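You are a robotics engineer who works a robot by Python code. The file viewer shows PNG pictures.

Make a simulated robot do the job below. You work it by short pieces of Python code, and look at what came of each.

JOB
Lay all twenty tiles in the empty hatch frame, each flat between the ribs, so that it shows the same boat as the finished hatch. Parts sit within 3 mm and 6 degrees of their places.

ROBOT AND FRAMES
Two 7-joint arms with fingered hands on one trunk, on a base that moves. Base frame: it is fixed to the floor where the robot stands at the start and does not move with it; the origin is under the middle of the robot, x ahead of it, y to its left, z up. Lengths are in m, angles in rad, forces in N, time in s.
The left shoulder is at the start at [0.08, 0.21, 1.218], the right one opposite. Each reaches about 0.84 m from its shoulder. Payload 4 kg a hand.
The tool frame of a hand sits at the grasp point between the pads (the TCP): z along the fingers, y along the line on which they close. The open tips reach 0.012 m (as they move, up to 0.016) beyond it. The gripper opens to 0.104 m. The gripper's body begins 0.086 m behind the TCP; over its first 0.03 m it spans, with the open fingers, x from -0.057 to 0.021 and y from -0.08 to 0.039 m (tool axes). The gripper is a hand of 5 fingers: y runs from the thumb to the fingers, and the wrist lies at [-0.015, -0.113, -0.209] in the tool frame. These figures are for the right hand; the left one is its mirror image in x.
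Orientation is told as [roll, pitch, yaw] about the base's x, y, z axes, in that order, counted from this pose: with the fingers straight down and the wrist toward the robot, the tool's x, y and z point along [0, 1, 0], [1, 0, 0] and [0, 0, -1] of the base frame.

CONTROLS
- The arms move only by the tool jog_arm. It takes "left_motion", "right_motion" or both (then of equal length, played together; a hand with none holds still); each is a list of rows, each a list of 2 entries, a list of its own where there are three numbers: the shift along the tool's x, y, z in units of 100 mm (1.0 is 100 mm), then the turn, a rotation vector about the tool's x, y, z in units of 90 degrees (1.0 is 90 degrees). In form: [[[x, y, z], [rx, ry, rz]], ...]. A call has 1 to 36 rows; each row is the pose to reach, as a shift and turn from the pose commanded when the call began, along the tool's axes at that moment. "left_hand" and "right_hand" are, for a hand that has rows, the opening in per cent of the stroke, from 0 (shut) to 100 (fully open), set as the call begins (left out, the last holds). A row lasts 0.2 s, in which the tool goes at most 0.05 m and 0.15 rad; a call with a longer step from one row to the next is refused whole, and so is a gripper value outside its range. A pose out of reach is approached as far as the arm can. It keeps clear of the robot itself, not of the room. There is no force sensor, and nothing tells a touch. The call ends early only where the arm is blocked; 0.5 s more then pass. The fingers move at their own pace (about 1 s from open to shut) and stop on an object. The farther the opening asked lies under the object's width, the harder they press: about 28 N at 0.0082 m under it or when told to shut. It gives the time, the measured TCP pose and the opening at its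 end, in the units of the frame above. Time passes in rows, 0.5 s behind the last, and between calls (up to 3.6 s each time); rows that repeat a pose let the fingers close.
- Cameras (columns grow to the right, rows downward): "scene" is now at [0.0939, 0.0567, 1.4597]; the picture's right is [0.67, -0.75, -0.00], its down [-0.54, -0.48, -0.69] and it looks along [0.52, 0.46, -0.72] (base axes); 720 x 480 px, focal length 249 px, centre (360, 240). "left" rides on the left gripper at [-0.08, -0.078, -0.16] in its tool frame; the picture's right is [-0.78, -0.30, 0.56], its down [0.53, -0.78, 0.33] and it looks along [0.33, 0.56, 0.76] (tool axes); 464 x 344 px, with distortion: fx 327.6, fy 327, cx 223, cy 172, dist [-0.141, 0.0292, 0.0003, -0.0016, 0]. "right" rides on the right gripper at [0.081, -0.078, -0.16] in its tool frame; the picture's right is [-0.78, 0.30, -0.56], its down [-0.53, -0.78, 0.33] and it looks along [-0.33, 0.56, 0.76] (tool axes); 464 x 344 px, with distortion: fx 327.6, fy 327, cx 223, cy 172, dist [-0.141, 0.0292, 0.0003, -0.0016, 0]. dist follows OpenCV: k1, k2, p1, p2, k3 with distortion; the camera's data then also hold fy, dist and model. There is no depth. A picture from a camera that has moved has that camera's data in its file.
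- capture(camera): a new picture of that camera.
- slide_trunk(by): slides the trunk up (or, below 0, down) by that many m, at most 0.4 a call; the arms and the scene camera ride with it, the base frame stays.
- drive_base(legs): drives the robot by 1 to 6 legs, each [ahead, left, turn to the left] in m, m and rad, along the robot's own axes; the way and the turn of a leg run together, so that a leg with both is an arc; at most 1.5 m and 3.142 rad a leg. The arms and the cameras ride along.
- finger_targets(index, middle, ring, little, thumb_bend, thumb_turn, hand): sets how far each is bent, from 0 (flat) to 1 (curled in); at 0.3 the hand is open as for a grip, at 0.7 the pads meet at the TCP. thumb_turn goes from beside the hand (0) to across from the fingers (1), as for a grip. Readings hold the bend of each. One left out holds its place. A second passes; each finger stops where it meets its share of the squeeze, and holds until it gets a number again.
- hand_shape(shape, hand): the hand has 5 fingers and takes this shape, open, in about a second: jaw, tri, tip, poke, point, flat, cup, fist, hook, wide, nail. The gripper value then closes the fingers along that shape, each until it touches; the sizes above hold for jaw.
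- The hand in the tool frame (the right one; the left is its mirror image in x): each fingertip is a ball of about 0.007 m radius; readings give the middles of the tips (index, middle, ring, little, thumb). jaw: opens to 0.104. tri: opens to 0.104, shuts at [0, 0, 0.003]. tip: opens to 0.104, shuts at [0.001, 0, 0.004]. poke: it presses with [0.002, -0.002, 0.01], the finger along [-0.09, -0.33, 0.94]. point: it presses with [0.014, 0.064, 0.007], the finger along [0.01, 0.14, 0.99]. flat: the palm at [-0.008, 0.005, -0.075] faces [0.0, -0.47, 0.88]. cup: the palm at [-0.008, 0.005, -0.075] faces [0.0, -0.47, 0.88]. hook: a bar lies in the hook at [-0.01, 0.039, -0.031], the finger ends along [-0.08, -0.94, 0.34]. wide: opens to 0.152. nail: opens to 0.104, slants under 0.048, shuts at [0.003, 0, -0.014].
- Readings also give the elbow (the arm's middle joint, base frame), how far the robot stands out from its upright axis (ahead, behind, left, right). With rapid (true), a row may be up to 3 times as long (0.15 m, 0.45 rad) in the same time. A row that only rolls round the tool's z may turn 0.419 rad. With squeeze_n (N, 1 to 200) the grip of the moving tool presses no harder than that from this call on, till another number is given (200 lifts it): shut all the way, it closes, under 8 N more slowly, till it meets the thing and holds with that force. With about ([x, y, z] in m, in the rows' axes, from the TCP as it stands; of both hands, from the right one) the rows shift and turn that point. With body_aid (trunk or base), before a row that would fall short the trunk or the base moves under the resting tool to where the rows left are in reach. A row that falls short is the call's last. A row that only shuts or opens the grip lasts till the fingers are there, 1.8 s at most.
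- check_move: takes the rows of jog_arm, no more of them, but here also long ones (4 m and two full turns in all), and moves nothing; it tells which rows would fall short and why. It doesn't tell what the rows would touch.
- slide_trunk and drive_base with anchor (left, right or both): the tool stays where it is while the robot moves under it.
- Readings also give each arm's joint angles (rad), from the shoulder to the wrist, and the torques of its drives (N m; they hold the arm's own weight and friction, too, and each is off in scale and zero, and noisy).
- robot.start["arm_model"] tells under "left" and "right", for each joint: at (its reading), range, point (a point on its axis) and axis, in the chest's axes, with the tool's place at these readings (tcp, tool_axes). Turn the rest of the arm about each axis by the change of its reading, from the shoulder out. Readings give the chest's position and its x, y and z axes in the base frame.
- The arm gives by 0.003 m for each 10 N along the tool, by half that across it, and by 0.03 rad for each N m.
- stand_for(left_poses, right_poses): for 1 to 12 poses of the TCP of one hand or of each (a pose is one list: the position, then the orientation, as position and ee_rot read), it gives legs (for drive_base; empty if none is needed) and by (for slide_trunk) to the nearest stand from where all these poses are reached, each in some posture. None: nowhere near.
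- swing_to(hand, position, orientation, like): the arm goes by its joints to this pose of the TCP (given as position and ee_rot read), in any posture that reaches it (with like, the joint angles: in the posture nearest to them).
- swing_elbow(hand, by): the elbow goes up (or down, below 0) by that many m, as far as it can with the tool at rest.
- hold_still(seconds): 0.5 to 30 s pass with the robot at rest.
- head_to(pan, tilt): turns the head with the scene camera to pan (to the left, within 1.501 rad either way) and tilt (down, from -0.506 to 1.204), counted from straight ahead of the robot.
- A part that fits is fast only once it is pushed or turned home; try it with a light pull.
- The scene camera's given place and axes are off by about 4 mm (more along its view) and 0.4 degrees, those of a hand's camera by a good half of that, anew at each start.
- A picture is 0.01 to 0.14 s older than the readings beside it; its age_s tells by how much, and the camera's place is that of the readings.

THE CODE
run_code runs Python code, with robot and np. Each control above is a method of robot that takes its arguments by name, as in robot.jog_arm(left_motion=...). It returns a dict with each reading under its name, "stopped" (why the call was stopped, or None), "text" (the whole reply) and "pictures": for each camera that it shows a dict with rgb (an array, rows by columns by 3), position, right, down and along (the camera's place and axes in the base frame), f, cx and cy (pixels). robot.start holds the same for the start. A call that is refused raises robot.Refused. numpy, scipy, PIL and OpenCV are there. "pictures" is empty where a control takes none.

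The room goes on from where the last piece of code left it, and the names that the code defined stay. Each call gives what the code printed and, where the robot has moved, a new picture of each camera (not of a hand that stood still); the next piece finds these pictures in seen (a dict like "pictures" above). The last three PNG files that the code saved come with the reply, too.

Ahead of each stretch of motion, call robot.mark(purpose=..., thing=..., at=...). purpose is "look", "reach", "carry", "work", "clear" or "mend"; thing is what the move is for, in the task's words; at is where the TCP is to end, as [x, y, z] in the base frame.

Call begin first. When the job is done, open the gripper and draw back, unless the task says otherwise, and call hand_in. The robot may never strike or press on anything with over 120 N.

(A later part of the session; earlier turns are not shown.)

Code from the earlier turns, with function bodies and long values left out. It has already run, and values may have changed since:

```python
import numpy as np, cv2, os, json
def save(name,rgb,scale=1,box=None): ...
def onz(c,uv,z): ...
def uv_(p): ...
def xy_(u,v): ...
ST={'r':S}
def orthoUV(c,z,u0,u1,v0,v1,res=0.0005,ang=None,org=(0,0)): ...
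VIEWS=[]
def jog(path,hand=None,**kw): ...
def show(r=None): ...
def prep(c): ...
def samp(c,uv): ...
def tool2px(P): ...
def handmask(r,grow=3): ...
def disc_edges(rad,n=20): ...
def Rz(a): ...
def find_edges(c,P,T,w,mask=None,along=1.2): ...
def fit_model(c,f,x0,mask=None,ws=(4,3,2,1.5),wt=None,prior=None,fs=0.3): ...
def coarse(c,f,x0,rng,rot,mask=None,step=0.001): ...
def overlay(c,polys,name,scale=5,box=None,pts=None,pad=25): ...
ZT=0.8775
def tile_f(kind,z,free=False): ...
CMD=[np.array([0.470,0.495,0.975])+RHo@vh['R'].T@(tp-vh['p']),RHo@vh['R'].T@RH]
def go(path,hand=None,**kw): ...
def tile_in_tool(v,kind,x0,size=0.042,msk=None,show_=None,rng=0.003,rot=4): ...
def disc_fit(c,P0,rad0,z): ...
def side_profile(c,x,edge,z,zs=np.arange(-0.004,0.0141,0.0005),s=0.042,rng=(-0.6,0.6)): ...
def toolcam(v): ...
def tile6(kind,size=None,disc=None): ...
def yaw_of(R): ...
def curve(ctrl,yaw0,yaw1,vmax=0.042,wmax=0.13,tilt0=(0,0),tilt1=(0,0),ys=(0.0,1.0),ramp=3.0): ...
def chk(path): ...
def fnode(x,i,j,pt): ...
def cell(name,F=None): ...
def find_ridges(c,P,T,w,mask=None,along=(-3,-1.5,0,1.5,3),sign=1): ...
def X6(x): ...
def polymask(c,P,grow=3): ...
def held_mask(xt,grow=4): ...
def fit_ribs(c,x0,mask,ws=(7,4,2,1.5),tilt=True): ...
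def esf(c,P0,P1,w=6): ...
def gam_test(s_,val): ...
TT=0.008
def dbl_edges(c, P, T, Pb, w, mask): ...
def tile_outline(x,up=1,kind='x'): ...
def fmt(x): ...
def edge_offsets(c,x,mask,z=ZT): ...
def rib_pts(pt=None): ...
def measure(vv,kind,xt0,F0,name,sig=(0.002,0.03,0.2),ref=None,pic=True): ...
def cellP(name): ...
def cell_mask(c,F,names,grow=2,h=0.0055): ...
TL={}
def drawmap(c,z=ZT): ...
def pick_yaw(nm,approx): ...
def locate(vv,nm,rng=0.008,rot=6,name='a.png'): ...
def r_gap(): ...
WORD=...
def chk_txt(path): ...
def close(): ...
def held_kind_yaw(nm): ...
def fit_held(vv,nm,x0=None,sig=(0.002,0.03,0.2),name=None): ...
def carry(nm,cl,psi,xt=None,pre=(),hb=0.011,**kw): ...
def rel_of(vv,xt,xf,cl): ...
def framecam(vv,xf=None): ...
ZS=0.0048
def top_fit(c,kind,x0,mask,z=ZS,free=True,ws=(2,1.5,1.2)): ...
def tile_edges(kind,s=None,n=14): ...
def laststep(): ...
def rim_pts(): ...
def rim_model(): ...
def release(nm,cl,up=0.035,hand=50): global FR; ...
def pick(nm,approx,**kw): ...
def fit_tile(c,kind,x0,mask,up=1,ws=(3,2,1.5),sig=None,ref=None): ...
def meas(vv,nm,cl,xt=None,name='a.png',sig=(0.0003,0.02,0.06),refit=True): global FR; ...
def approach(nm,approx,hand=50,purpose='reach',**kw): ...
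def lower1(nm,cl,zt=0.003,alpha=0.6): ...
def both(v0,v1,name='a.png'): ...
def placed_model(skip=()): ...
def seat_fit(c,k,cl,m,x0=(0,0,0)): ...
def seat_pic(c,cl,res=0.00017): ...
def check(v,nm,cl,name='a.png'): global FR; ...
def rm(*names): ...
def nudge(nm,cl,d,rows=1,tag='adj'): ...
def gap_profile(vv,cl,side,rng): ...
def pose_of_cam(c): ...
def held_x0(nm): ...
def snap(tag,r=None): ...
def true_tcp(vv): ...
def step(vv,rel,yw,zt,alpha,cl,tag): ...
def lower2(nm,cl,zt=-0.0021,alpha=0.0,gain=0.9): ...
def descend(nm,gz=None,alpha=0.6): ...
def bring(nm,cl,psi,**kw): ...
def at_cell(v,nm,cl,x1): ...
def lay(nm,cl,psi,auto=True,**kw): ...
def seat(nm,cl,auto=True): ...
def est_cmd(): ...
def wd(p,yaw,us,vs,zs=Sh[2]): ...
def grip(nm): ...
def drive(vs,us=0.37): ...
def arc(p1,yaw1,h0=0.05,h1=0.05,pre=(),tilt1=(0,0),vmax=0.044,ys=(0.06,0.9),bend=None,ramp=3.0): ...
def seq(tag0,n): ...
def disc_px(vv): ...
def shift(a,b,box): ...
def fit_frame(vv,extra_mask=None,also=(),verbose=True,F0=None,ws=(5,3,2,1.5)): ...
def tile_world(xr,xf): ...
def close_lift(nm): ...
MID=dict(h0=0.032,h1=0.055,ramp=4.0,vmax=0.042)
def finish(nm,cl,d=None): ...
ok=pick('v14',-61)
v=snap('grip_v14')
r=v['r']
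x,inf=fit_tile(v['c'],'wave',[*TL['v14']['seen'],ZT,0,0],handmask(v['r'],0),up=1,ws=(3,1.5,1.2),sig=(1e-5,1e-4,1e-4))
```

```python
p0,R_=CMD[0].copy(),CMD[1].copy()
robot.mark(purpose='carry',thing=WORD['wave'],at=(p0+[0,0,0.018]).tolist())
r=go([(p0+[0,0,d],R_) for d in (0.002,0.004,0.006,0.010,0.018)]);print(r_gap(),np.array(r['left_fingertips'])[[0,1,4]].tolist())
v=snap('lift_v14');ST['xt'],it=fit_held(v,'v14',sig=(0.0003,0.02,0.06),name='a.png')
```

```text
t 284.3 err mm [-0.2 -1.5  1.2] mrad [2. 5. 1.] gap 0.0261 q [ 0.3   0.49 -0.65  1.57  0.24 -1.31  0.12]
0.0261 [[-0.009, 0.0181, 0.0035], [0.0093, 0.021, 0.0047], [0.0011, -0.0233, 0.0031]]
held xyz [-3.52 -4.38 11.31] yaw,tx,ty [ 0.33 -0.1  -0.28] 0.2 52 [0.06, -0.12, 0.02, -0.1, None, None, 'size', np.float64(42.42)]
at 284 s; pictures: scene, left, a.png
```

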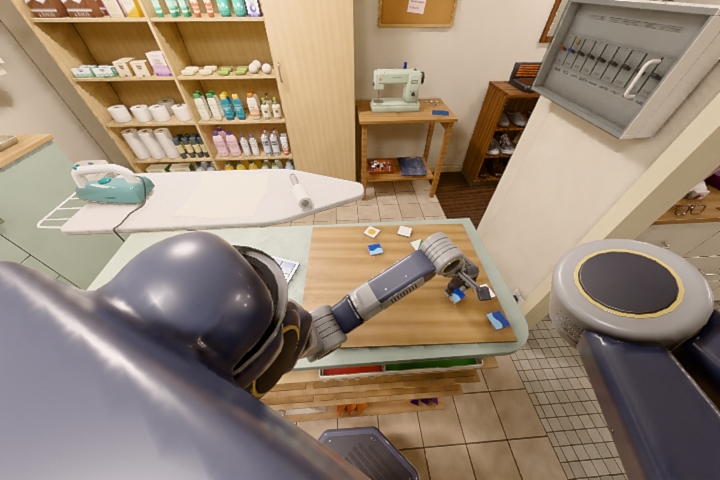

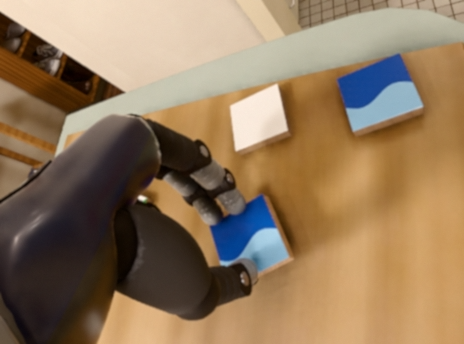

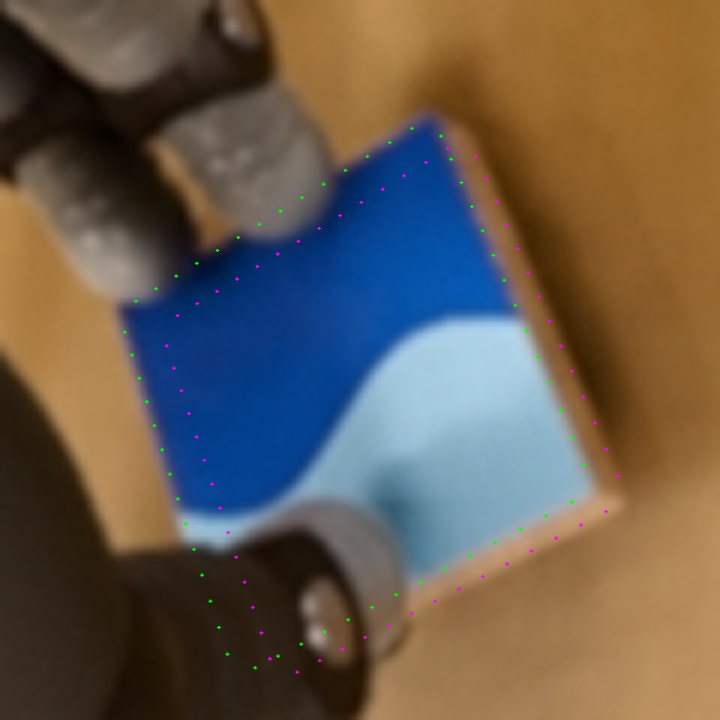

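```python
def refresh(v,names):
    for nm in names:
        t=TL[nm];x,inf=locate(v,nm,name=None)
        if inf['rms']<0.45 and inf['n']>50 and np.linalg.norm(x[:2]-t['x'][:2])<0.007: t['x']=x.copy()
refresh(VIEWS[-1],['w13','v16'])
ok=lay('v14','A4',0,**MID);print(ok)
```

```text
w13 at [0.6529 0.0715] shift mm [ 1.1 -0.7] deg -0.3 rms 0.12 84 [-0.02, -0.11, 0.02, 0.04, None, None, 'size', np.float64(43.32)]
v16 at [0.573  0.0387] shift mm [ 0.8 -0.5] deg -0.3 rms 0.23 70 [-0.03, 0.01, -0.05, 0.1, None, None, 'size', np.float64(42.9)]
t 289.7 err mm [ 1.5  1.2 -1.1] mrad [ 2.  1. -0.] gap 0.0261 q [ 1.74  0.95  0.43  0.76  0.28 -1.48 -1.3 ]
held xyz [-3.08 -4.32 11.25] yaw,tx,ty [ 0.82 -0.06 -0.35] 0.28 52 [-0.13, -0.12, 0.15, -0.03, None, None, 'size', np.float64(42.34)]
frame xyz [ 298.44 1001.89  870.45] yaw,tx,ty [ 1.789e+01  1.000e-02 -1.900e-01] 0.21 [20, 52, 55]
bottom centre rel. A4 [ 2.4   0.85 10.07] yaw -0.19 normal lean deg [0.1 0.2]
t 290.9 err mm [0.9 1.  0.1] mrad [ 2.  1. -0.] gap 0.0261 q [ 1.74  0.93  0.43  0.76  0.28 -1.47 -1.31]
frame xyz [ 298.61 1002.95  871.34] yaw,tx,ty [17.9  -0.   -0.31] 0.17 [19, 52, 52]
bottom centre rel. A4 [0.59 0.22 4.25] yaw -0.13 normal lean deg [0.3 0.1]
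step cmd [-1.4 -0.5 -7.3] done [-1.8 -0.7 -5.8] err before [ 1.6  0.5 -0.3]
t 291.8 err mm [-0.2 -0.5  1. ] mrad [ 2.  1. -0.] gap 0.0261 q [ 1.74  0.92  0.43  0.76  0.28 -1.46 -1.32]
frame xyz [ 298.6  1002.08  870.48] yaw,tx,ty [ 1.801e+01  1.000e-02 -2.400e-01] 0.21 [14, 55, 48]
bottom centre rel. A4 [-0.78 -0.32 -1.9 ] yaw -0.2 normal lean deg [0.1 0.2]
step cmd [-0.5 -0.2 -6.3] done [-1.4 -0.5 -6.1] err before [1.3 0.4 1.1]
t 293.8 err mm [ 1.3 -2.2  2.2] mrad [ 4.  1. -0.] gap 0.0516 q [ 1.73  0.95  0.42  0.84  0.28 -1.54 -1.27]
frame xyz [ 299.41 1001.82  870.22] yaw,tx,ty [ 1.802e+01 -1.000e-02 -2.200e-01] 0.22 [14, 69, 56]
A4 lies at [-0.   -0.57] mm 0.94 deg; rms 0.37 [-0.24, 0.53, -0.07, 0.1, None, None]
True
at 294 s; pictures: scene, left, b.png, a.png
```

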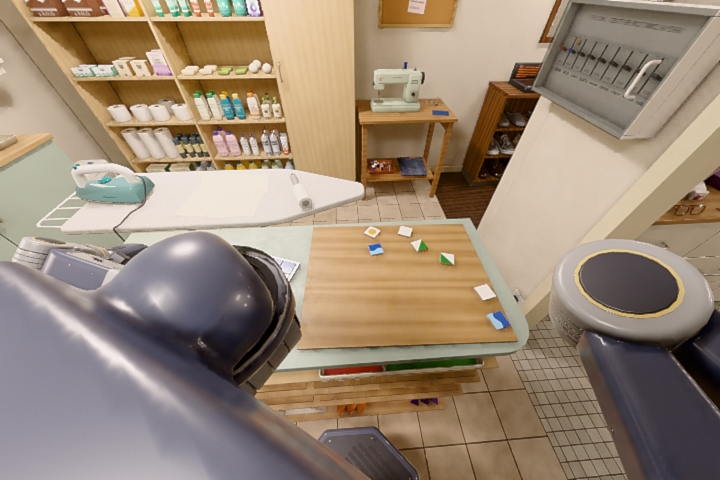

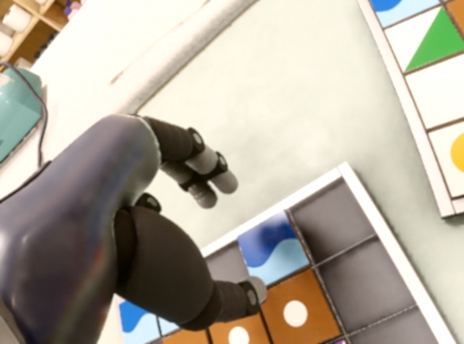

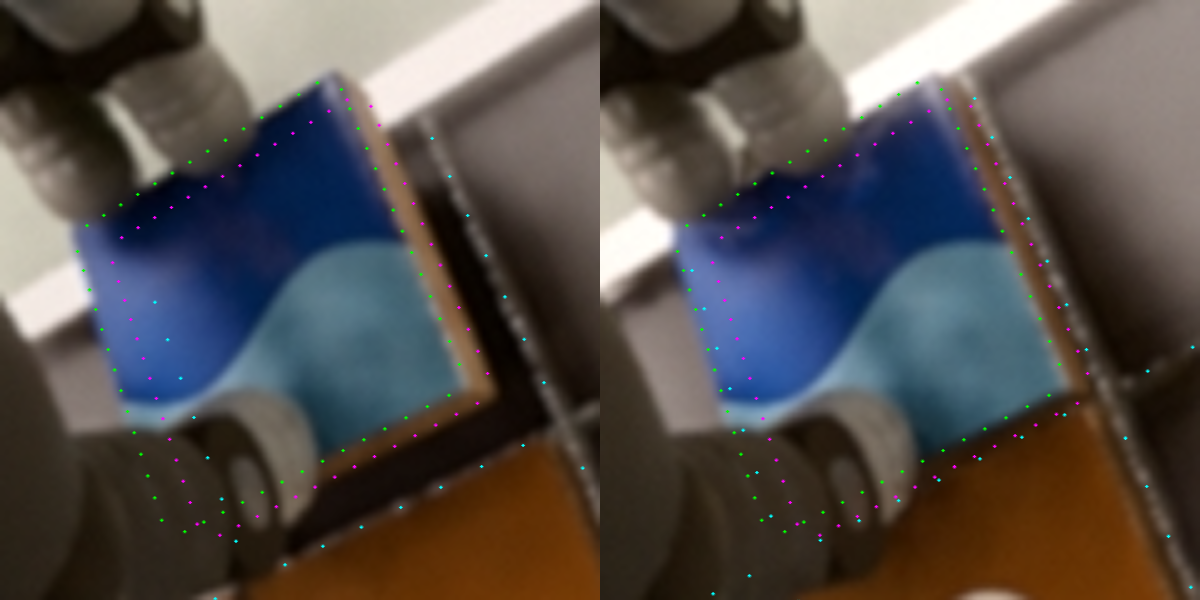

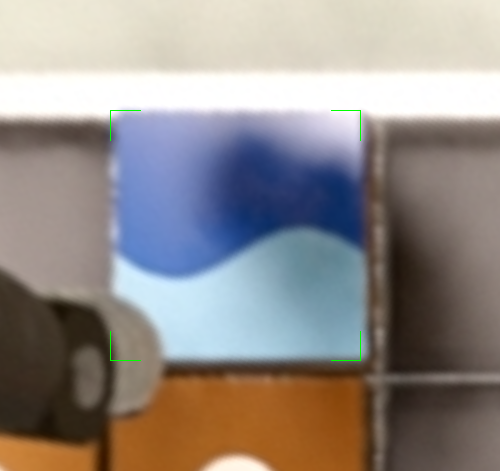

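```python
GZ=0.8842
ok=pick('v16',-77);print(ok,TL['v16'].get('k'),ST['r']['left_elbow'])
```

```text
t 300.0 err mm [-0.   3.2  1.5] mrad [2. 2. 4.] gap 0.0516 q [-0.04  0.62 -0.52  1.36  0.3  -1.25  0.02]
v16 at [0.574  0.0388] shift mm [1. 0.] deg 0.8 rms 0.52 72 [0.07, -0.54, -0.15, -0.01, None, None, 'size', np.float64(42.73)]
t 300.8 err mm [-0.5  1.7  0.1] mrad [ 1. -1.  4.] gap 0.0516 q [-0.05  0.6  -0.52  1.31  0.28 -1.18  0.02]
tile in tool [-4.4 -0.8  6.9] dyaw -0.5 0.29
t 302.3 err mm [0.5 1.4 3.4] mrad [ 1. -1.  4.] gap 0.033 q [-0.05  0.6  -0.52  1.31  0.28 -1.19  0.02]
t 304.0 err mm [-2.1  1.2  0.2] mrad [ 1. -1.  4.] gap 0.0305 q [-0.05  0.61 -0.52  1.34  0.28 -1.23  0.04]
gap 0.033 -> 0.0305 [[-0.0084, 0.0193, 0.0029], [0.0097, 0.0226, 0.0036], [-0.0011, -0.0221, 0.0031]]
held xyz [-4.48 -2.82 11.33] yaw,tx,ty [-0.79 -0.04  0.48] 0.18 52 [0.12, -0.09, -0.05, -0.04, None, None, 'size', np.float64(42.48)]
True 0 [0.3699, 0.3835, 0.9989]
at 304 s; pictures: scene, left, a.png
```

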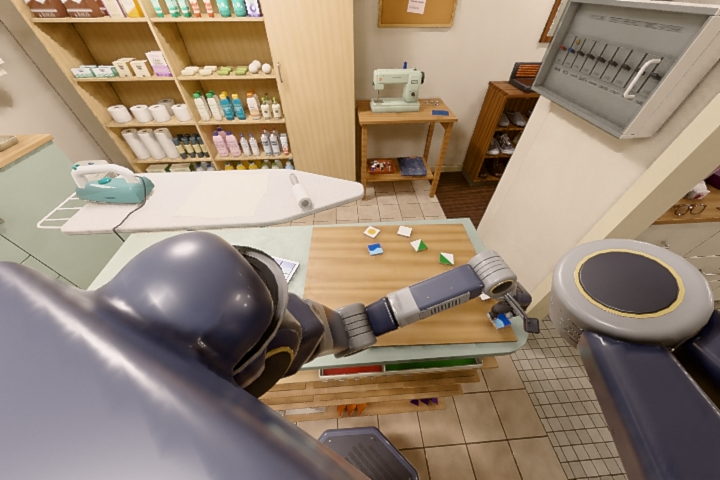

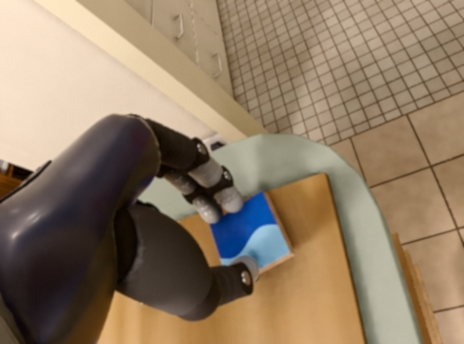

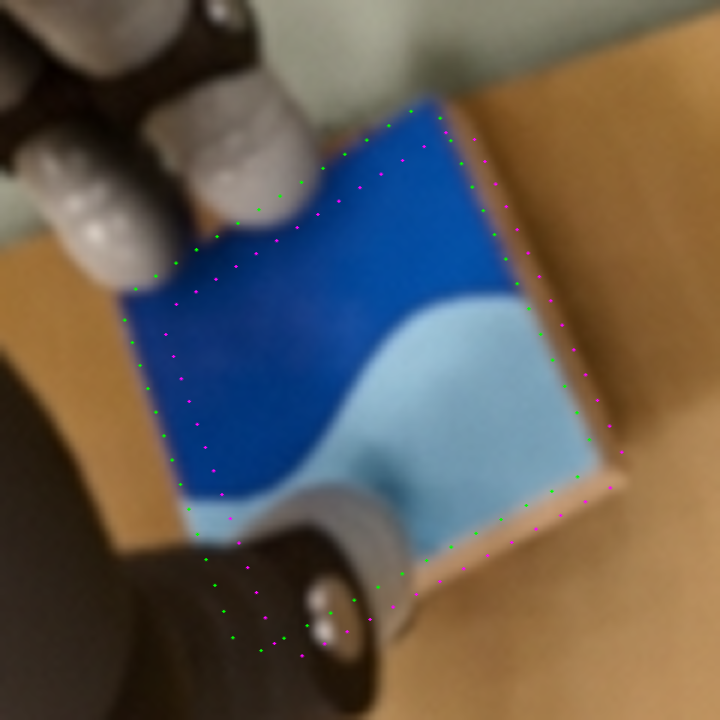

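```python
ok=lay('v16','A5',0,**MID);print(ok)
```

```text
t 310.2 err mm [ 1.4 -0.   0.2] mrad [ 3.  2. -4.] gap 0.0001 q [ 1.62  0.8   0.49  1.03  0.27 -1.58 -1.27]
tile lost
look first
False
at 310 s; pictures: scene, left
```

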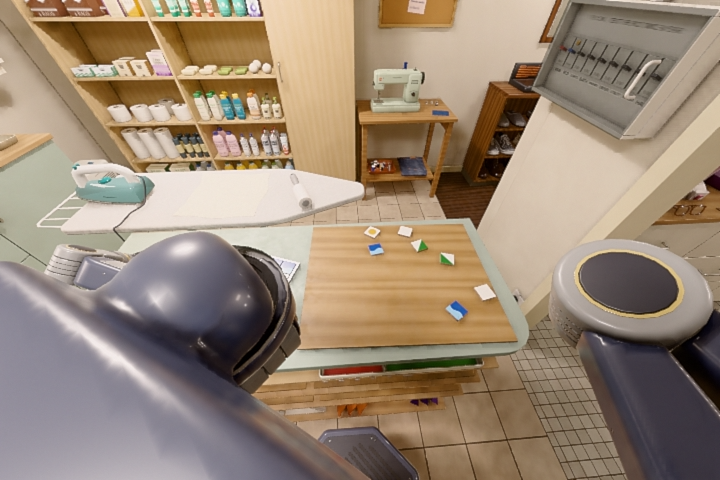

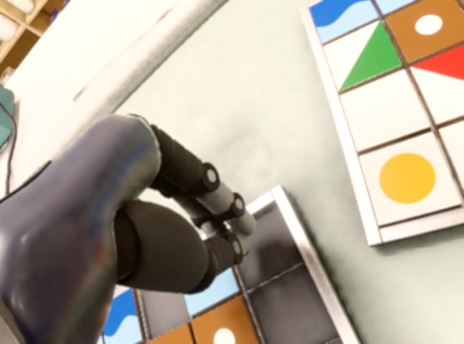

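```python
r=ST['r'];print([k for k in r.keys()]);print(r['text'][:2500])
L=[v for v in VIEWS if v['tag'].startswith('lift')]
for v in L:
    r=v['r'];print(v['tag'],r['t'],r['left_finger_gap'],[ (k,r[k]) for k in r if 'bend' in k and 'left' in k],np.round(np.array(r['left_fingertips'])[[0,1,4]]*1000,1).tolist())
```

```text
['stopped', 'text', 't', 'left_position', 'left_ee_rot', 'left_finger_gap', 'left_shape', 'left_bend', 'left_fingertips', 'left_joint angles', 'left_joint torques', 'left_elbow', 'right_position', 'right_ee_rot', 'right_finger_gap', 'right_shape', 'right_bend', 'right_fingertips', 'right_joint angles', 'right_joint torques', 'right_elbow', "left joints allow a turn about the tool's z of", 'trunk travel left (down, up)', 'robot x, y, heading', 'stands out', 'chest position', 'chest axes', 'head pan, tilt', 'pictures']
t: 310.2
left_position: [0.3963, 0.9408, 0.9007]
left_ee_rot: [0.003, 0.001, 0.297]
left_finger_gap: 0.0001
left_shape: tri
left_bend: [0.71, 0.71, 1.0, 1.0, 0.7, 1.0]
left_fingertips: [[-0.0091, 0.0016, 0.0045], [0.0086, 0.0021, 0.0038], [0.025, -0.0039, -0.0651], [0.0363, -0.0049, -0.0703], [0.0002, -0.0065, 0.0026]]
left_joint angles: [1.62, 0.803, 0.487, 1.035, 0.274, -1.583, -1.271]
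left_joint torques: [0.46, 14.65, 0.56, 4.29, 0.57, 0.14, -0.02]
left_elbow: [0.3054, 0.6323, 1.0342]
right_position: [0.2495, -0.1225, 1.1385]
right_ee_rot: [0.002, -0.003, -0.41]
right_finger_gap: 0.1039
right_shape: jaw
right_bend: [0.3, 0.3, 0.3, 0.3, 0.3, 0.97]
right_fingertips: [[0.0057, 0.0581, 0.0027], [-0.0105, 0.059, 0.0034], [-0.0279, 0.0581, 0.0001], [-0.0436, 0.057, -0.0188], [0.0, -0.0598, 0.0021]]
right_joint angles: [-0.524, 1.73, 1.112, 2.354, -1.361, -1.939, -1.723]
right_joint torques: [1.14, 9.08, -3.68, -1.86, 0.73, -0.23, 0.14]
right_elbow: [0.3494, 0.1095, 1.2949]
left joints allow a turn about the tool's z of: [0.873, -2.967]
trunk travel left (down, up): [-0.633, 0.207]
robot x, y, heading: [0.0712, 0.285, -0.41]
stands out: [0.404, 0.27, 0.796, 0.363]
chest position: [0.071, 0.2844, 1.258]
chest axes: [[0.9171, -0.3986, -0.0012], [0.3986, 0.9171, -0.0016], [0.0017, 0.001, 1.0]]
head pan, tilt: [0.73, 0.805]
lift1 22.2 0.0288 [('left_bend', [0.61, 0.58, 1.0, 1.0, 0.59, 1.0])] [[-8.8, 19.6, 4.3], [7.7, 22.5, 4.2], [-0.5, -21.4, 3.4]]
lift_v12 41.5 0.0318 [('left_bend', [0.61, 0.59, 1.0, 1.0, 0.57, 1.0])] [[-9.0, 20.4, 2.6], [8.5, 20.7, 3.5], [0.4, -21.9, 1.8]]
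lift_w10 69.6 0.0279 [('left_bend', [0.63, 0.6, 1.0, 1.0, 0.57, 1.0])] [[-9.9, 17.5, 5.0], [7.7, 20.7, 3.2], [0.2, -23.9, 2.9]]
lift_w1 85.6 0.0304 [('left_bend', [0.61, 0.58, 1.0, 1.0, 0.58, 1.0])] [[-8.6, 19.9, 3.5], [8.2, 22.9, 4.1], [0.3, -21.2, 1.9]]
lift_v11 103.3 0.0281 [('left_bend', [0.61, 0.59, 1.0, 1.0, 0.58, 1.0])] [[-8.9, 18.4, 3.4], [8.6, 21.9, 3.0], [0.1, -22.4, 3.1]]
lift_p19 121.1 0.0298 [('left_bend', [0.61, 0.59, 1.0, 1.0, 0.58, 1.0])] [[-8.5, 19.8, 4.3], [9.2, 21.7, 4.2], [1.0, -21.7, 1.7]]
lift_r18 138.2 0.0311 [('left_bend', [0.6, 0.58, 1.0, 1.0, 0.57, 1.0])] [[-9.0, 20.1, 2.8], [7.6, 22.8, 3.9], [-0.7, -21.6, 1.7]]
lift_p17 158.3 0.0289 [('left_bend', [0.6, 0.58, 1.0, 1.0, 0.59, 1.0])] [[-8.4, 20.8, 3.9], [8.8, 22.8, 4.3], [-0.2, -21.5, 3.6]]
lift_w15 176.5 0.0318 [('left_bend', [0.61, 0.59, 1.0, 1.0, 0.57, 1.0])] [[-8.4, 18.4, 3.3], [9.5, 22.1, 3.0], [0.8, -22.0, 1.7]]
lift_r4 198.1 0.0268 [('left_bend', [0.61, 0.59, 1.0, 1.0, 0.59, 1.0])] [[-7.8, 18.8, 4.5], [8.6, 21.0, 4.0], [1.3, -21.5, 3.5]]
lift_r4 213.2 0.0312 [('left_bend', [0.62, 0.6, 1.0, 1.0, 0.56, 1.0])] [[-9.0, 18.3, 3.4], [8.9, 20.9, 3.5], [0.2, -23.4, 1.5]]
lift_r4c 223.0 0.0305 [('left_bend', [0.6, 0.58, 1.0, 1.0, 0.57, 1.0])] [[-8.1, 19.6, 4.6], [9.3, 22.5, 3.8], [0.0, -21.5, 2.0]]
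lift_or 243.8 0.0279 [('left_bend', [0.62, 0.6, 1.0, 1.0, 0.58, 1.0])] [[-8.7, 17.1, 4.4], [9.6, 20.8, 2.3], [0.9, -23.2, 2.7]]
lift_pu 264.1 0.0279 [('left_bend', [0.6, 0.59, 1.0, 1.0, 0.59, 1.0])] [[-8.8, 19.5, 4.1], [7.3, 22.2, 4.2], [1.5, -21.7, 3.2]]
lift_v14 284.3 0.0261 [('left_bend', [0.62, 0.6, 1.0, 1.0, 0.59, 1.0])] [[-9.0, 18.1, 3.5], [9.3, 21.0, 4.7], [1.1, -23.3, 3.1]]
lift_v16 304.0 0.0305 [('left_bend', [0.61, 0.59, 1.0, 1.0, 0.58, 1.0])] [[-8.4, 19.3, 2.9], [9.7, 22.6, 3.6], [-1.1, -22.1, 3.1]]
at 310 s; pictures: none, as the robot has not moved
```

```python
cS=robot.capture(camera='scene')['pictures']['scene']
def scene_fit(nm,x0):
    k=TL[nm]['kind'];x=coarse(cS,tile_f(k,ZT),x0,0.008,10,None);x,inf=fit_model(cS,tile_f(k,ZT),x,None,ws=(1.5,1.2));return x,inf
g=onz(cS,np.array([[457.,310.]]),ZT)[0];print(g)
best=None
for a in np.radians(np.arange(-90,0,15)):
    x,inf=scene_fit('v16',np.array([g[0],g[1],a]))
    print(np.round(x,4),round(inf['rms'],2),inf['n'])
x13,inf=scene_fit('w13',TL['w13']['x']+np.r_[xy_(0.009,0.005),0]);print('w13 offset',uv_(x13[:2]-TL['w13']['x'][:2]),inf['rms'])
o=orthoUV(cS,ZT,0.5,0.7,-0.24,-0.02,0.0003).copy();save('s.png',o)
```

```text
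[0.5736467  0.15182082 0.8775    ]
[ 0.5757  0.1558 -2.04  ] 0.47 39
[ 0.5742  0.1503 -1.167 ] 0.53 34
[ 0.5736  0.1535 -0.6339] 0.2 56
[ 0.5736  0.1535 -0.628 ] 0.2 56
[ 0.5736  0.1535 -0.6279] 0.2 56
[ 0.5736  0.1535 -0.6248] 0.2 56
w13 offset [[0.00841326 0.00525273]] 0.33312826815744767
at 310 s; pictures: s.png
```

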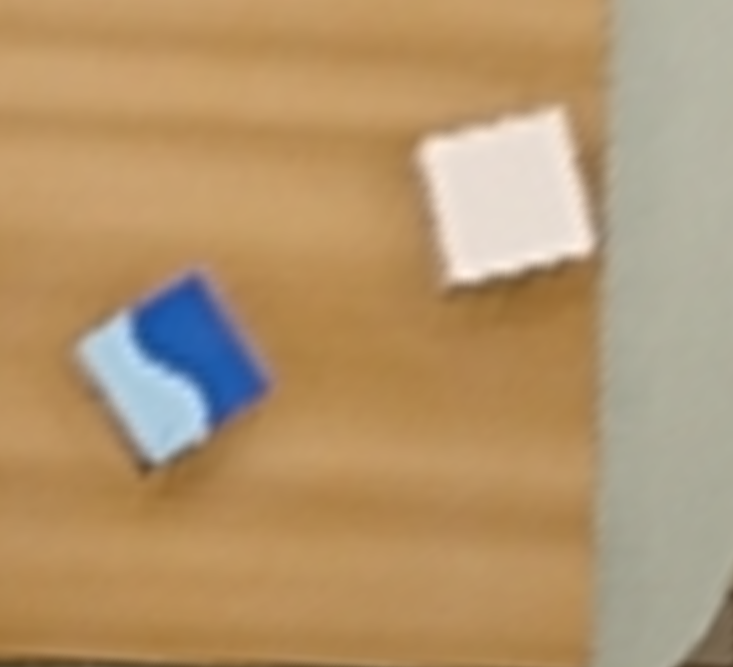

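```python
TL['v16']['x']=np.r_[np.array([0.5736,0.1535])-xy_(0.0086,0.0052),-0.628]
GZ=0.8862;GOFF=np.array([-0.0035,0,0.])
def grip(nm):
    loc=descend(nm)
    if not(abs(loc[0]-GOFF[0])<0.003 and abs(loc[1])<0.0035 and 0.0082<loc[2]<0.0106 and TL[nm]['inf2']['rms']<0.6): print('not centred');return False
    return close_lift(nm)
def close_lift(nm):
    p0,R_=CMD[0].copy(),CMD[1].copy()
    r=go([(p0,R_)],hand=0,squeeze_n=6);g0=r_gap();print(np.round(np.array(r['left_fingertips'])[[0,1,4]]*1000,1).tolist(),r['left_bend'],'z',r['left_position'][2])
    if not 0.024<g0<0.0312: print('odd gap');return False
    return lift(nm)
def lift(nm,dz=(0.0015,0.004,0.009,0.016)):
    p0,R_=CMD[0].copy(),CMD[1].copy();g0=r_gap()
    robot.mark(purpose='carry',thing=WORD[TL[nm]['kind']],at=(p0+[0,0,0.016]).tolist())
    r=go([(p0+[0,0,d],R_) for d in dz]);print('gap',g0,'->',r_gap(),np.round(np.array(r['left_fingertips'])[[0,1,4]]*1000,1).tolist(),r['left_bend'])
    if r_gap()<0.024: print('tile lost');return False
    v=snap('lift_'+nm);ST['xt'],it=fit_held(v,nm,sig=(0.0003,0.02,0.06),name='a.png');return True
ok=pick('v16',-58,purpose='mend');print(ok,TL['v16'].get('k'),ST['r']['left_elbow'])
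```

```text
t 315.4 err mm [-0.9 -2.2  0. ] mrad [-3.  2.  2.] gap 0.0517 q [ 0.1   0.36 -0.49  1.7   0.05 -1.38  0.21]
v16 at [0.5676 0.1459] shift mm [0.  0.4] deg 0.9 rms 0.31 66 [0.07, -0.24, -0.18, 0.17, None, None, 'size', np.float64(42.5)]
t 316.4 err mm [-0.7 -0.4 -0.5] mrad [-5. -0. -2.] gap 0.0517 q [ 0.11  0.32 -0.49  1.67  0.03 -1.31  0.2 ]
tile in tool [-3.2  0.   8. ] dyaw 0.6 0.47
not centred
False 0 [0.3032, 0.4307, 0.9665]
at 316 s; pictures: scene, left, a.png
```

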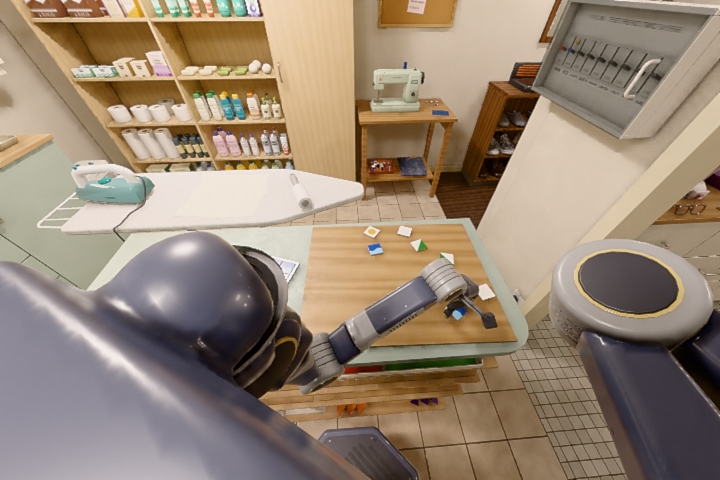

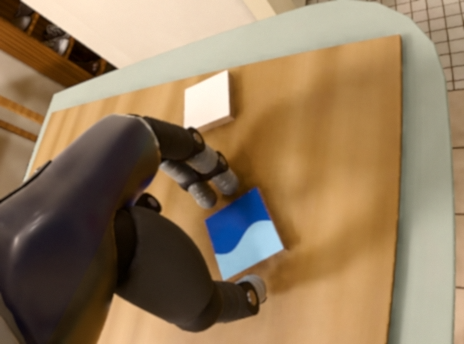

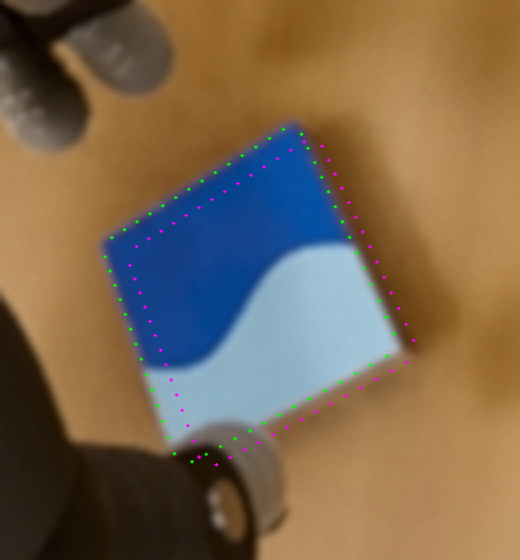

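```python
print(CMD[0]);ok=close_lift('v16');print(ok)
```

```text
[0.56988854 0.14990074 0.88613929]
t 317.7 err mm [-0.7 -1.6  1.1] mrad [-5. -0. -2.] gap 0.034 q [ 0.11  0.32 -0.49  1.67  0.03 -1.31  0.2 ]
[[-9.2, 20.2, 3.5], [9.1, 24.0, 3.9], [-0.9, -27.6, 2.8]] [0.6, 0.57, 0.95, 0.96, 0.55, 1.0] z 0.8872
odd gap
False
at 318 s; pictures: scene, left
```

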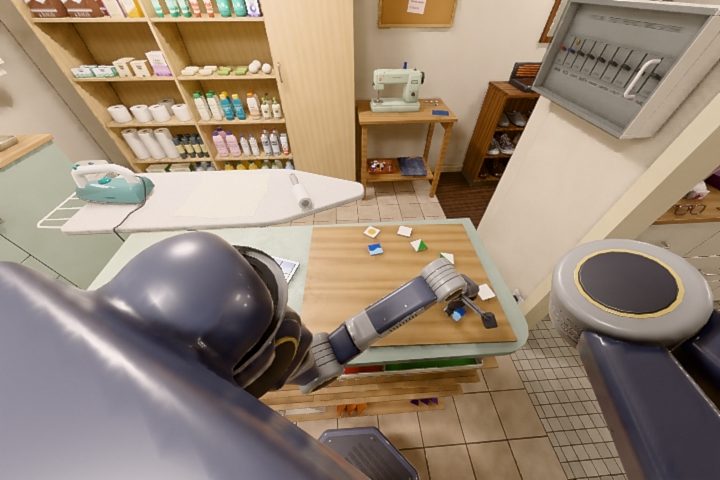

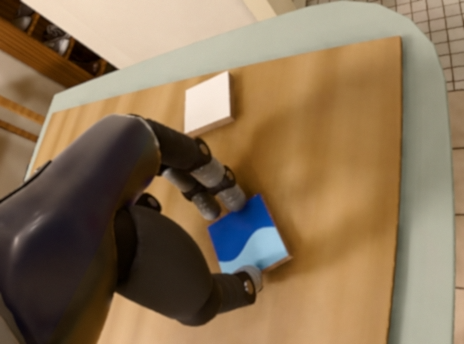

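```python
def ftips(r): return np.round(np.array(r['left_fingertips'])[[0,1,4]]*1000,1).tolist()
p0,R_=CMD[0].copy(),CMD[1].copy()
robot.mark(purpose='carry',thing=WORD['wave'],at=(p0+[0,0,0.016]).tolist())
r=go([(p0+[0,0,d],R_) for d in (0.0007,0.0014)]);print(ftips(r),r['left_bend'],r['left_position'][2])
v=snap('grip_v16');x,it=fit_held(v,'v16',sig=(0.002,0.02,0.06),name='a.png')
```

```text
t 318.6 err mm [-0.6 -0.8  0.2] mrad [-4.  1. -2.] gap 0.027 q [ 0.11  0.32 -0.49  1.67  0.04 -1.32  0.2 ]
[[-7.3, 10.3, 2.5], [8.9, 20.0, 3.2], [0.1, -17.1, 0.8]] [0.69, 0.61, 0.98, 0.99, 0.59, 1.0] 0.8877
held xyz [-2.92 -1.31 11.9 ] yaw,tx,ty [ 7.29  0.48 -0.06] 0.34 46 [0.02, 1.45, 0.04, 0.05, None, None, 'size', np.float64(42.32)]
at 319 s; pictures: scene, left, a.png
```

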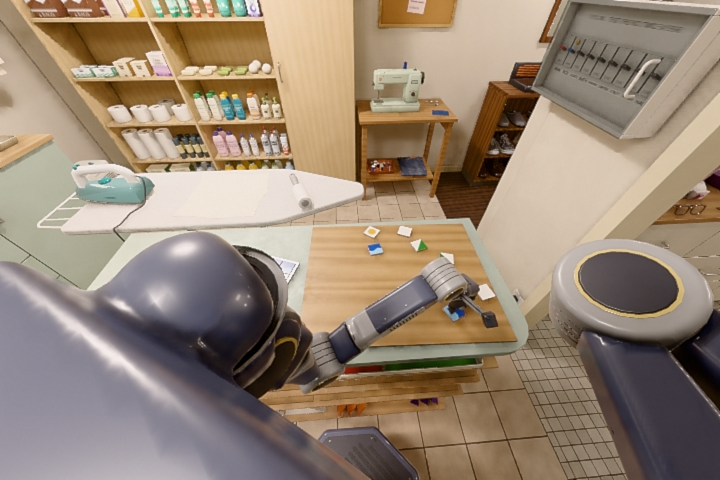

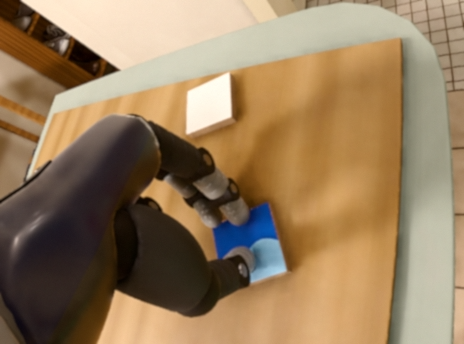

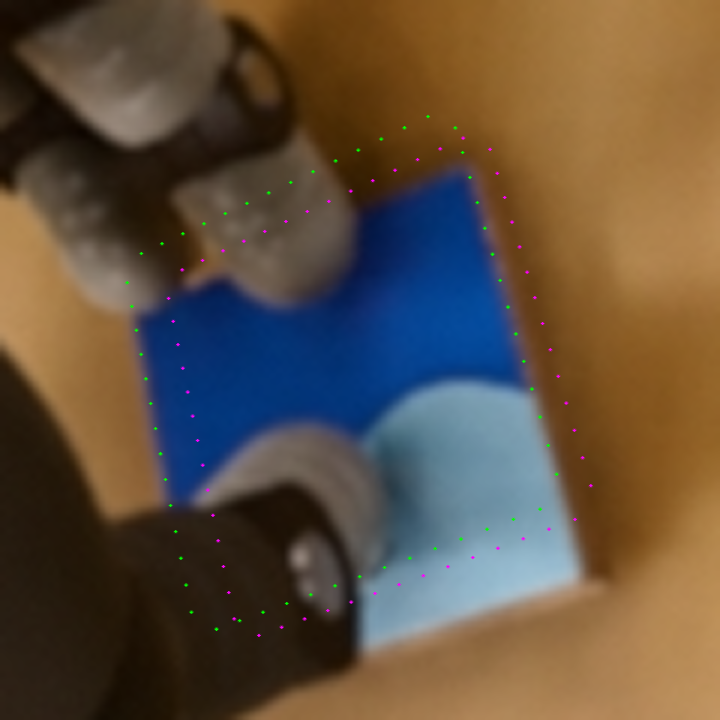

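```python
p0,R_=CMD[0].copy(),CMD[1].copy()
robot.mark(purpose='mend',thing=WORD['wave'],at=[float(p0[0]),float(p0[1]),0.882])
r=go([(p0+[0,0,0.002],R_),(p0+[0,0,0.003],R_),(p0+[0,0,0.003],R_)],hand=50)
v=snap('hov_v16');TL['v16']['x']=TL['v16']['seen']+[0,0,0]
x,inf=locate(v,'v16',rng=0.008,rot=12,name='a.png');TL['v16']['seen']=x;TL['v16']['inf']=inf
print(np.round(v['R'].T@(np.r_[x[:2],ZT]-v['p'])*1000,1),ftips(r))
print(TT,ZS)
```

```text
t 319.9 err mm [-1.3 -0.8  1.1] mrad [-5. -0. -2.] gap 0.0516 q [ 0.11  0.32 -0.49  1.69  0.04 -1.33  0.2 ]
v16 at [0.5613 0.1521] shift mm [-6.3  6.2] deg -8.3 rms 0.24 60 [0.05, 0.11, -0.12, 0.05, None, None, 'size', np.float64(42.51)]
[-2.  -6.9 14.8] [[-8.3, 33.4, 4.6], [8.8, 33.2, 4.1], [0.3, -34.0, 3.1]]
0.008 0.0048
at 320 s; pictures: scene, left, a.png
```

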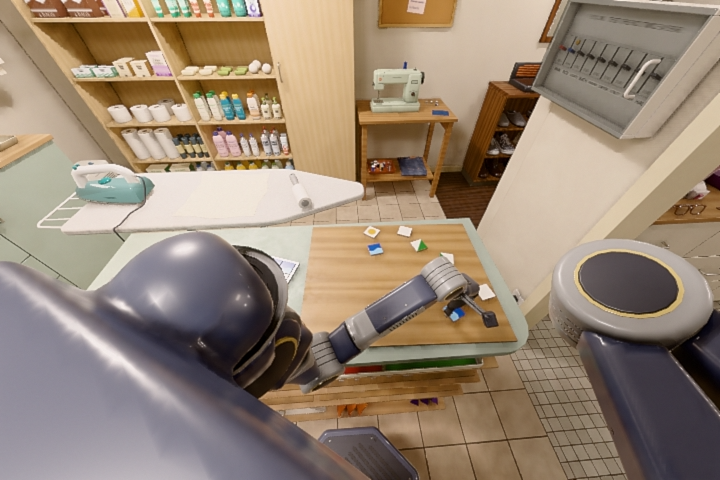

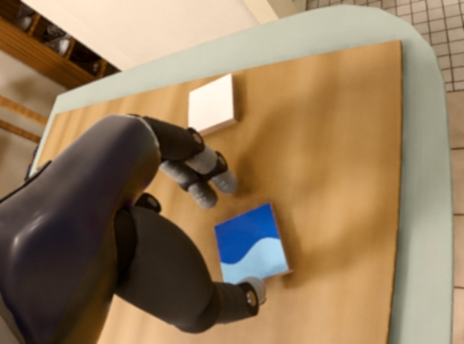

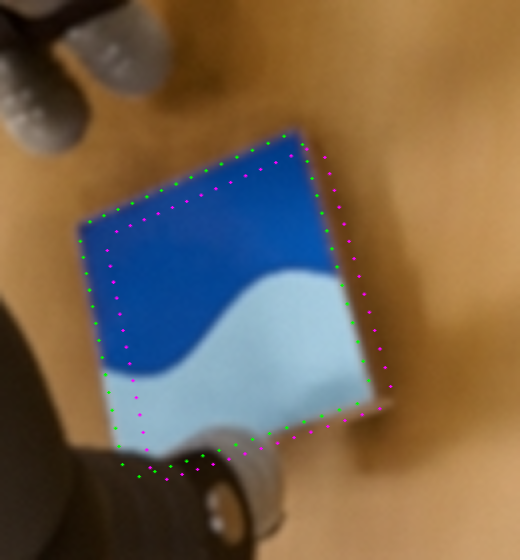

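```python
GOFF=np.array([-0.0015,0,0.]);GZ=0.8815
TL['v16']['x']=TL['v16']['seen'].copy()
loc=descend('v16');ST['yaw']=yaw_of(CMD[1]);v=VIEWS[-1];print(ftips(v['r']),v['p'],v['p_read'],CMD[0],v['r']['left_elbow'])
```

```text
t 320.7 err mm [-0.6  0.3  2.6] mrad [-3.  4.  1.] gap 0.0516 q [ 0.16  0.3  -0.49  1.68  0.14 -1.3   0.02]
tile in tool [-2.4 -0.1  5.8] dyaw -0.4 0.32
[[-8.3, 33.4, 4.6], [8.8, 33.2, 4.1], [0.3, -34.0, 3.1]] [0.56262556 0.15295072 0.88303207] [0.5626 0.1533 0.8835] [0.56320898 0.15304872 0.88093769] [0.2977, 0.4344, 0.9666]
at 321 s; pictures: scene, left
```

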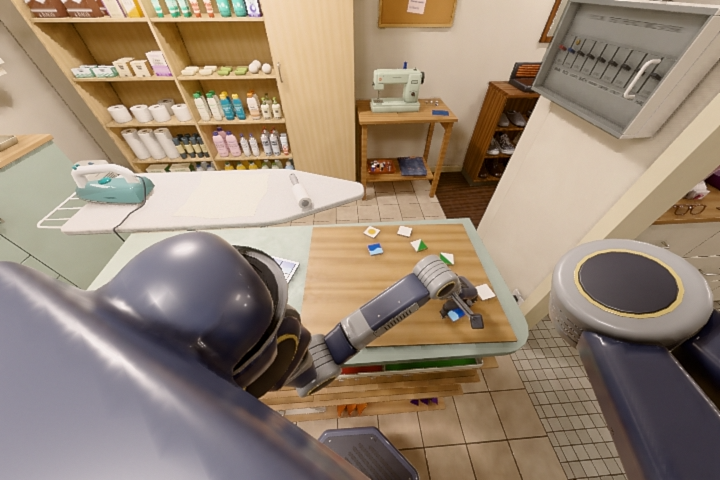

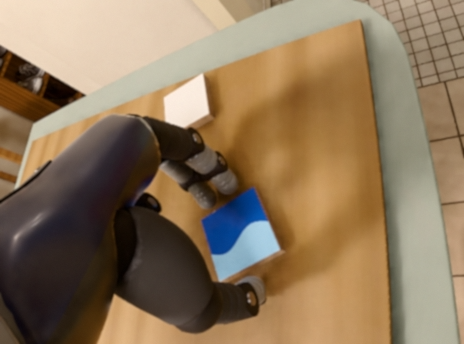

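```python
p0,R_=CMD[0].copy(),CMD[1].copy()
r=go([(p0-[0,0,0.0017],R_)]);print(ftips(r),r['left_position']);v=snap('pre_v16');print(v['p'])
r=go([(CMD[0],R_)],hand=0,squeeze_n=6);print(ftips(r),r['left_bend'],r['left_position']);v=snap('grip_v16');print(v['p'])
x,inf=fit_tile(v['c'],'wave',[*TL['v16']['seen'],ZT,0,0],handmask(v['r'],0),up=1,ws=(4,2,1.2),sig=(1e-5,1e-4,1e-4))
print(np.round((x[:2]-TL['v16']['seen'][:2])*1000,1),np.degrees(x[2]-TL['v16']['seen'][2]),inf,np.round(v['R'].T@(x[[0,1,3]]-v['p'])*1000,1))
overlay(v['c'],tile_outline(x),'a.png',6,box=(190,175,310,295));
```

```text
t 321.2 err mm [-0.7  0.3  1.1] mrad [-3.  4.  1.] gap 0.0516 q [ 0.16  0.3  -0.49  1.68  0.14 -1.29  0.02]
[[-8.3, 33.4, 4.6], [8.8, 33.2, 4.1], [0.3, -34.0, 3.1]] [0.5625, 0.1533, 0.8803]
[0.56331158 0.15189264 0.88158992]
t 322.3 err mm [-0.5  0.6  1.3] mrad [-3.  4.  1.] gap 0.0389 q [ 0.16  0.3  -0.49  1.68  0.14 -1.29  0.02]
[[-9.4, 25.4, 4.0], [8.7, 25.9, 3.9], [-0.3, -27.4, 3.6]] [0.55, 0.55, 0.96, 0.97, 0.54, 1.0] [0.5627, 0.1536, 0.8805]
[0.5634795  0.15216084 0.88173303]
[-1.2  0.1] 0.2949070479923839 {'rms': 0.33, 'n': 51, 'per': [0.45, 0.14, -0.23, 0.05, None, None, 'size', np.float64(42.44)]} [-2.2 -2.4  4.2]
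at 322 s; pictures: scene, left, a.png
```

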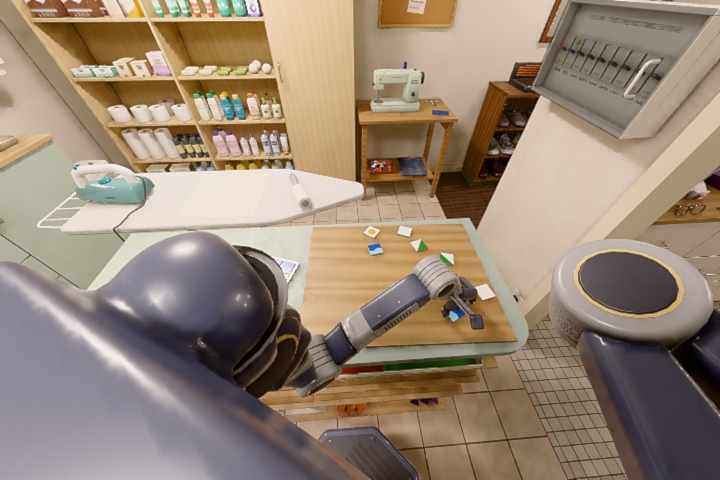

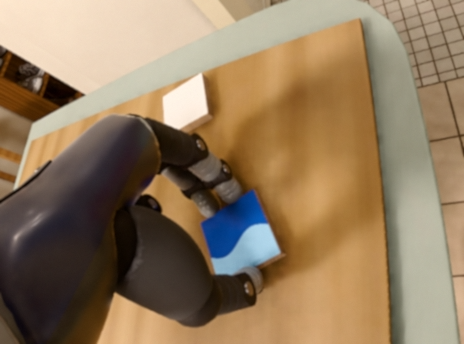

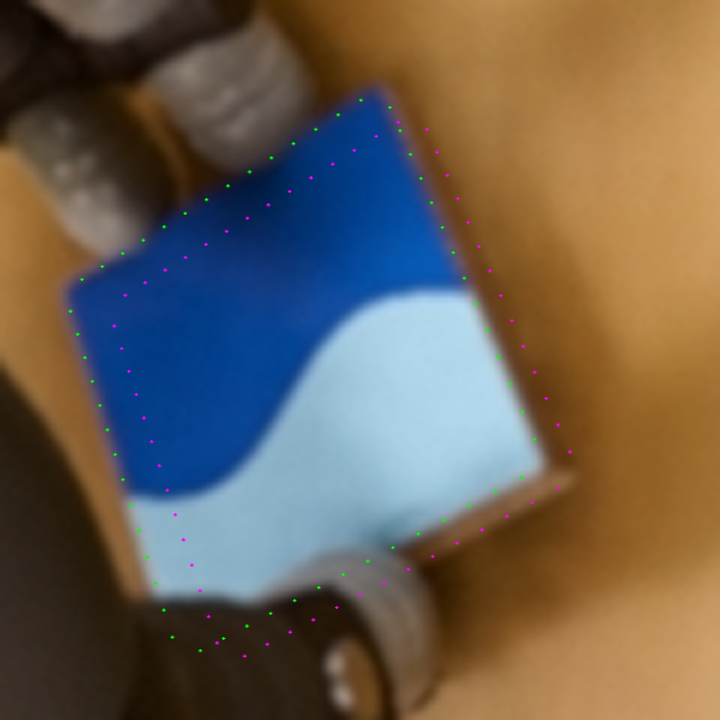

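```python
def held_x0(nm): return np.array([-0.002,-0.002,0.0,TL[nm].get('hz',0.004),0.0,0.0])
TL['v16']['hz']=0.0039
xg,it=fit_held(VIEWS[-1],'v16',sig=(0.0002,0.02,0.03),name=None)
p0,R_=CMD[0].copy(),CMD[1].copy()
robot.mark(purpose='carry',thing=WORD['wave'],at=(p0+[0,0,0.02]).tolist())
r=go([(p0+[0,0,d],R_) for d in (0.004,0.011,0.02)]);print(ftips(r),r['left_bend'])
v=snap('lift_v16');ST['xt'],it=fit_held(v,'v16',xg,sig=(0.0002,0.02,0.03),name='a.png')
xf_,it=fit_held(v,'v16',xg,sig=(0.005,0.02,0.03),name=None)
```

```text
held xyz [-2.39 -2.58  3.89] yaw,tx,ty [-0.1  -0.52 -0.59] 0.26 50 [-0.15, -0.13, 0.02, -0.12, None, None, 'size', np.float64(42.5)]
t 323.4 err mm [-0.9 -0.1  0.9] mrad [-3.  4.  1.] gap 0.0236 q [ 0.15  0.32 -0.48  1.72  0.15 -1.36  0.03]
[[-8.7, 18.9, 4.5], [9.4, 17.0, 3.7], [0.7, -18.0, 3.4]] [0.61, 0.62, 0.96, 0.97, 0.61, 1.0]
held xyz [-4.93 -2.4   3.9 ] yaw,tx,ty [-3.29  0.01 -0.16] 0.29 33 [0.13, None, 0.14, 0.32, None, None, 'size', np.float64(42.36)]
held xyz [-5.54 -3.16  1.8 ] yaw,tx,ty [-3.49 -0.   -0.1 ] 0.34 32 [-1.21, None, 0.34, 0.27, None, None, 'size', np.float64(42.37)]
at 324 s; pictures: scene, left, a.png
```

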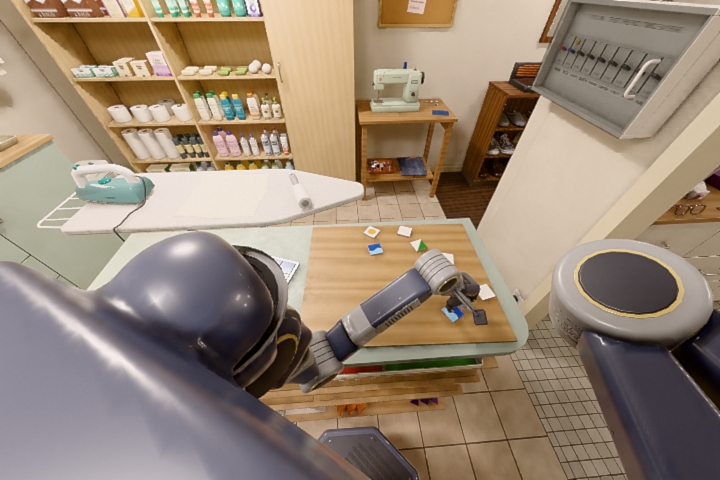

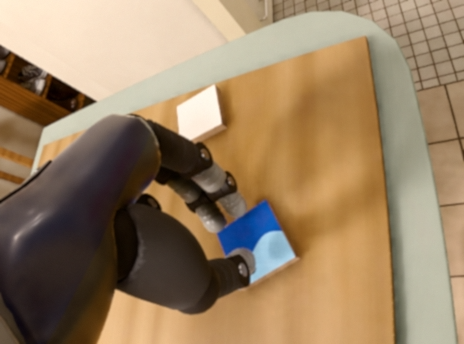

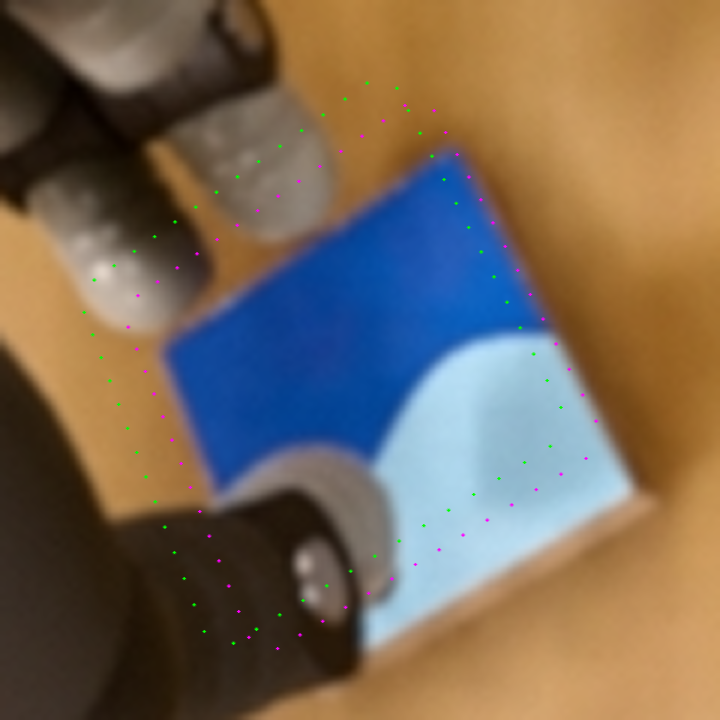

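```python
v=VIEWS[-1];vg=VIEWS[-2];vp=VIEWS[-3]
print(v['tag'],vg['tag'],vp['tag'])
old=TL['v16']['seen'].copy();TL['v16']['x']=old.copy()
x,inf=locate(v,'v16',rng=0.008,rot=12,name=None);TL['v16']['seen']=x;TL['v16']['x']=x.copy();print(np.round(v['R'].T@(np.r_[x[:2],ZT]-v['p'])*1000,1))
vo=[q for q in VIEWS if q['tag']=='lift_v14'][-1]
ims=[cv2.resize(q['c']['rgb'][150:320,165:315],None,fx=4,fy=4,interpolation=cv2.INTER_CUBIC) for q in (vp,vg,vo)]
ims=[(255*(i/255.)**0.7).astype(np.uint8) for i in ims]
save('a.png',np.hstack(ims))
print(robot.start['text'][:3000] if 'text' in robot.start else robot.start.keys())
```

```text
lift_v16 grip_v16 pre_v16
v16 at [0.558  0.1538] shift mm [-3.4  1.8] deg 3.6 rms 0.27 66 [0.03, -0.32, -0.19, 0.09, None, None, 'size', np.float64(42.39)]
[-2.2 -4.2 22.5]
t: 0.0
left_position: [0.3444, 0.4163, 1.1331]
left_ee_rot: [-0.002, 0.0, 0.001]
left_finger_gap: 0.1038
left_shape: jaw
left_bend: [0.3, 0.3, 0.3, 0.3, 0.3, 0.97]
left_fingertips: [[-0.0051, 0.0577, 0.0035], [0.0112, 0.0592, 0.0034], [0.0282, 0.0599, -0.0002], [0.0435, 0.0572, -0.0195], [0.0003, -0.0591, 0.0017]]
left_joint angles: [-1.63, -1.161, 2.564, 1.993, 1.342, -1.972, 0.112]
left_joint torques: [0.61, -10.33, 4.37, 0.39, -0.09, 0.65, -0.04]
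left_elbow: [0.0863, 0.4768, 1.0824]
right_position: [0.5592, 0.007, 1.1668]
right_ee_rot: [-0.003, 0.002, 0.0]
right_finger_gap: 0.1035
right_shape: jaw
right_bend: [0.3, 0.3, 0.3, 0.3, 0.3, 0.97]
right_fingertips: [[0.0057, 0.0581, 0.0027], [-0.0105, 0.059, 0.0034], [-0.0279, 0.0581, 0.0001], [-0.0436, 0.057, -0.0188], [0.0, -0.0598, 0.0021]]
right_joint angles: [-0.546, 1.262, 0.065, 1.351, -0.394, -1.991, 0.23]
right_joint torques: [1.18, 15.51, -1.46, 3.58, -0.2, 0.77, 0.12]
right_elbow: [0.3155, -0.0661, 1.1087]
trunk travel left (down, up): [-0.593, 0.247]
robot x, y, heading: [0.003, -0.0022, 0.003]
stands out: [0.635, 0.27, 0.546, 0.297]
chest position: [0.0035, 0.0023, 1.218]
chest axes: [[1.0, 0.0, -0.0022], [0.0, 1.0, -0.0017], [0.0022, 0.0017, 1.0]]
head pan, tilt: [0.73, 0.805]
at 324 s; pictures: a.png
```

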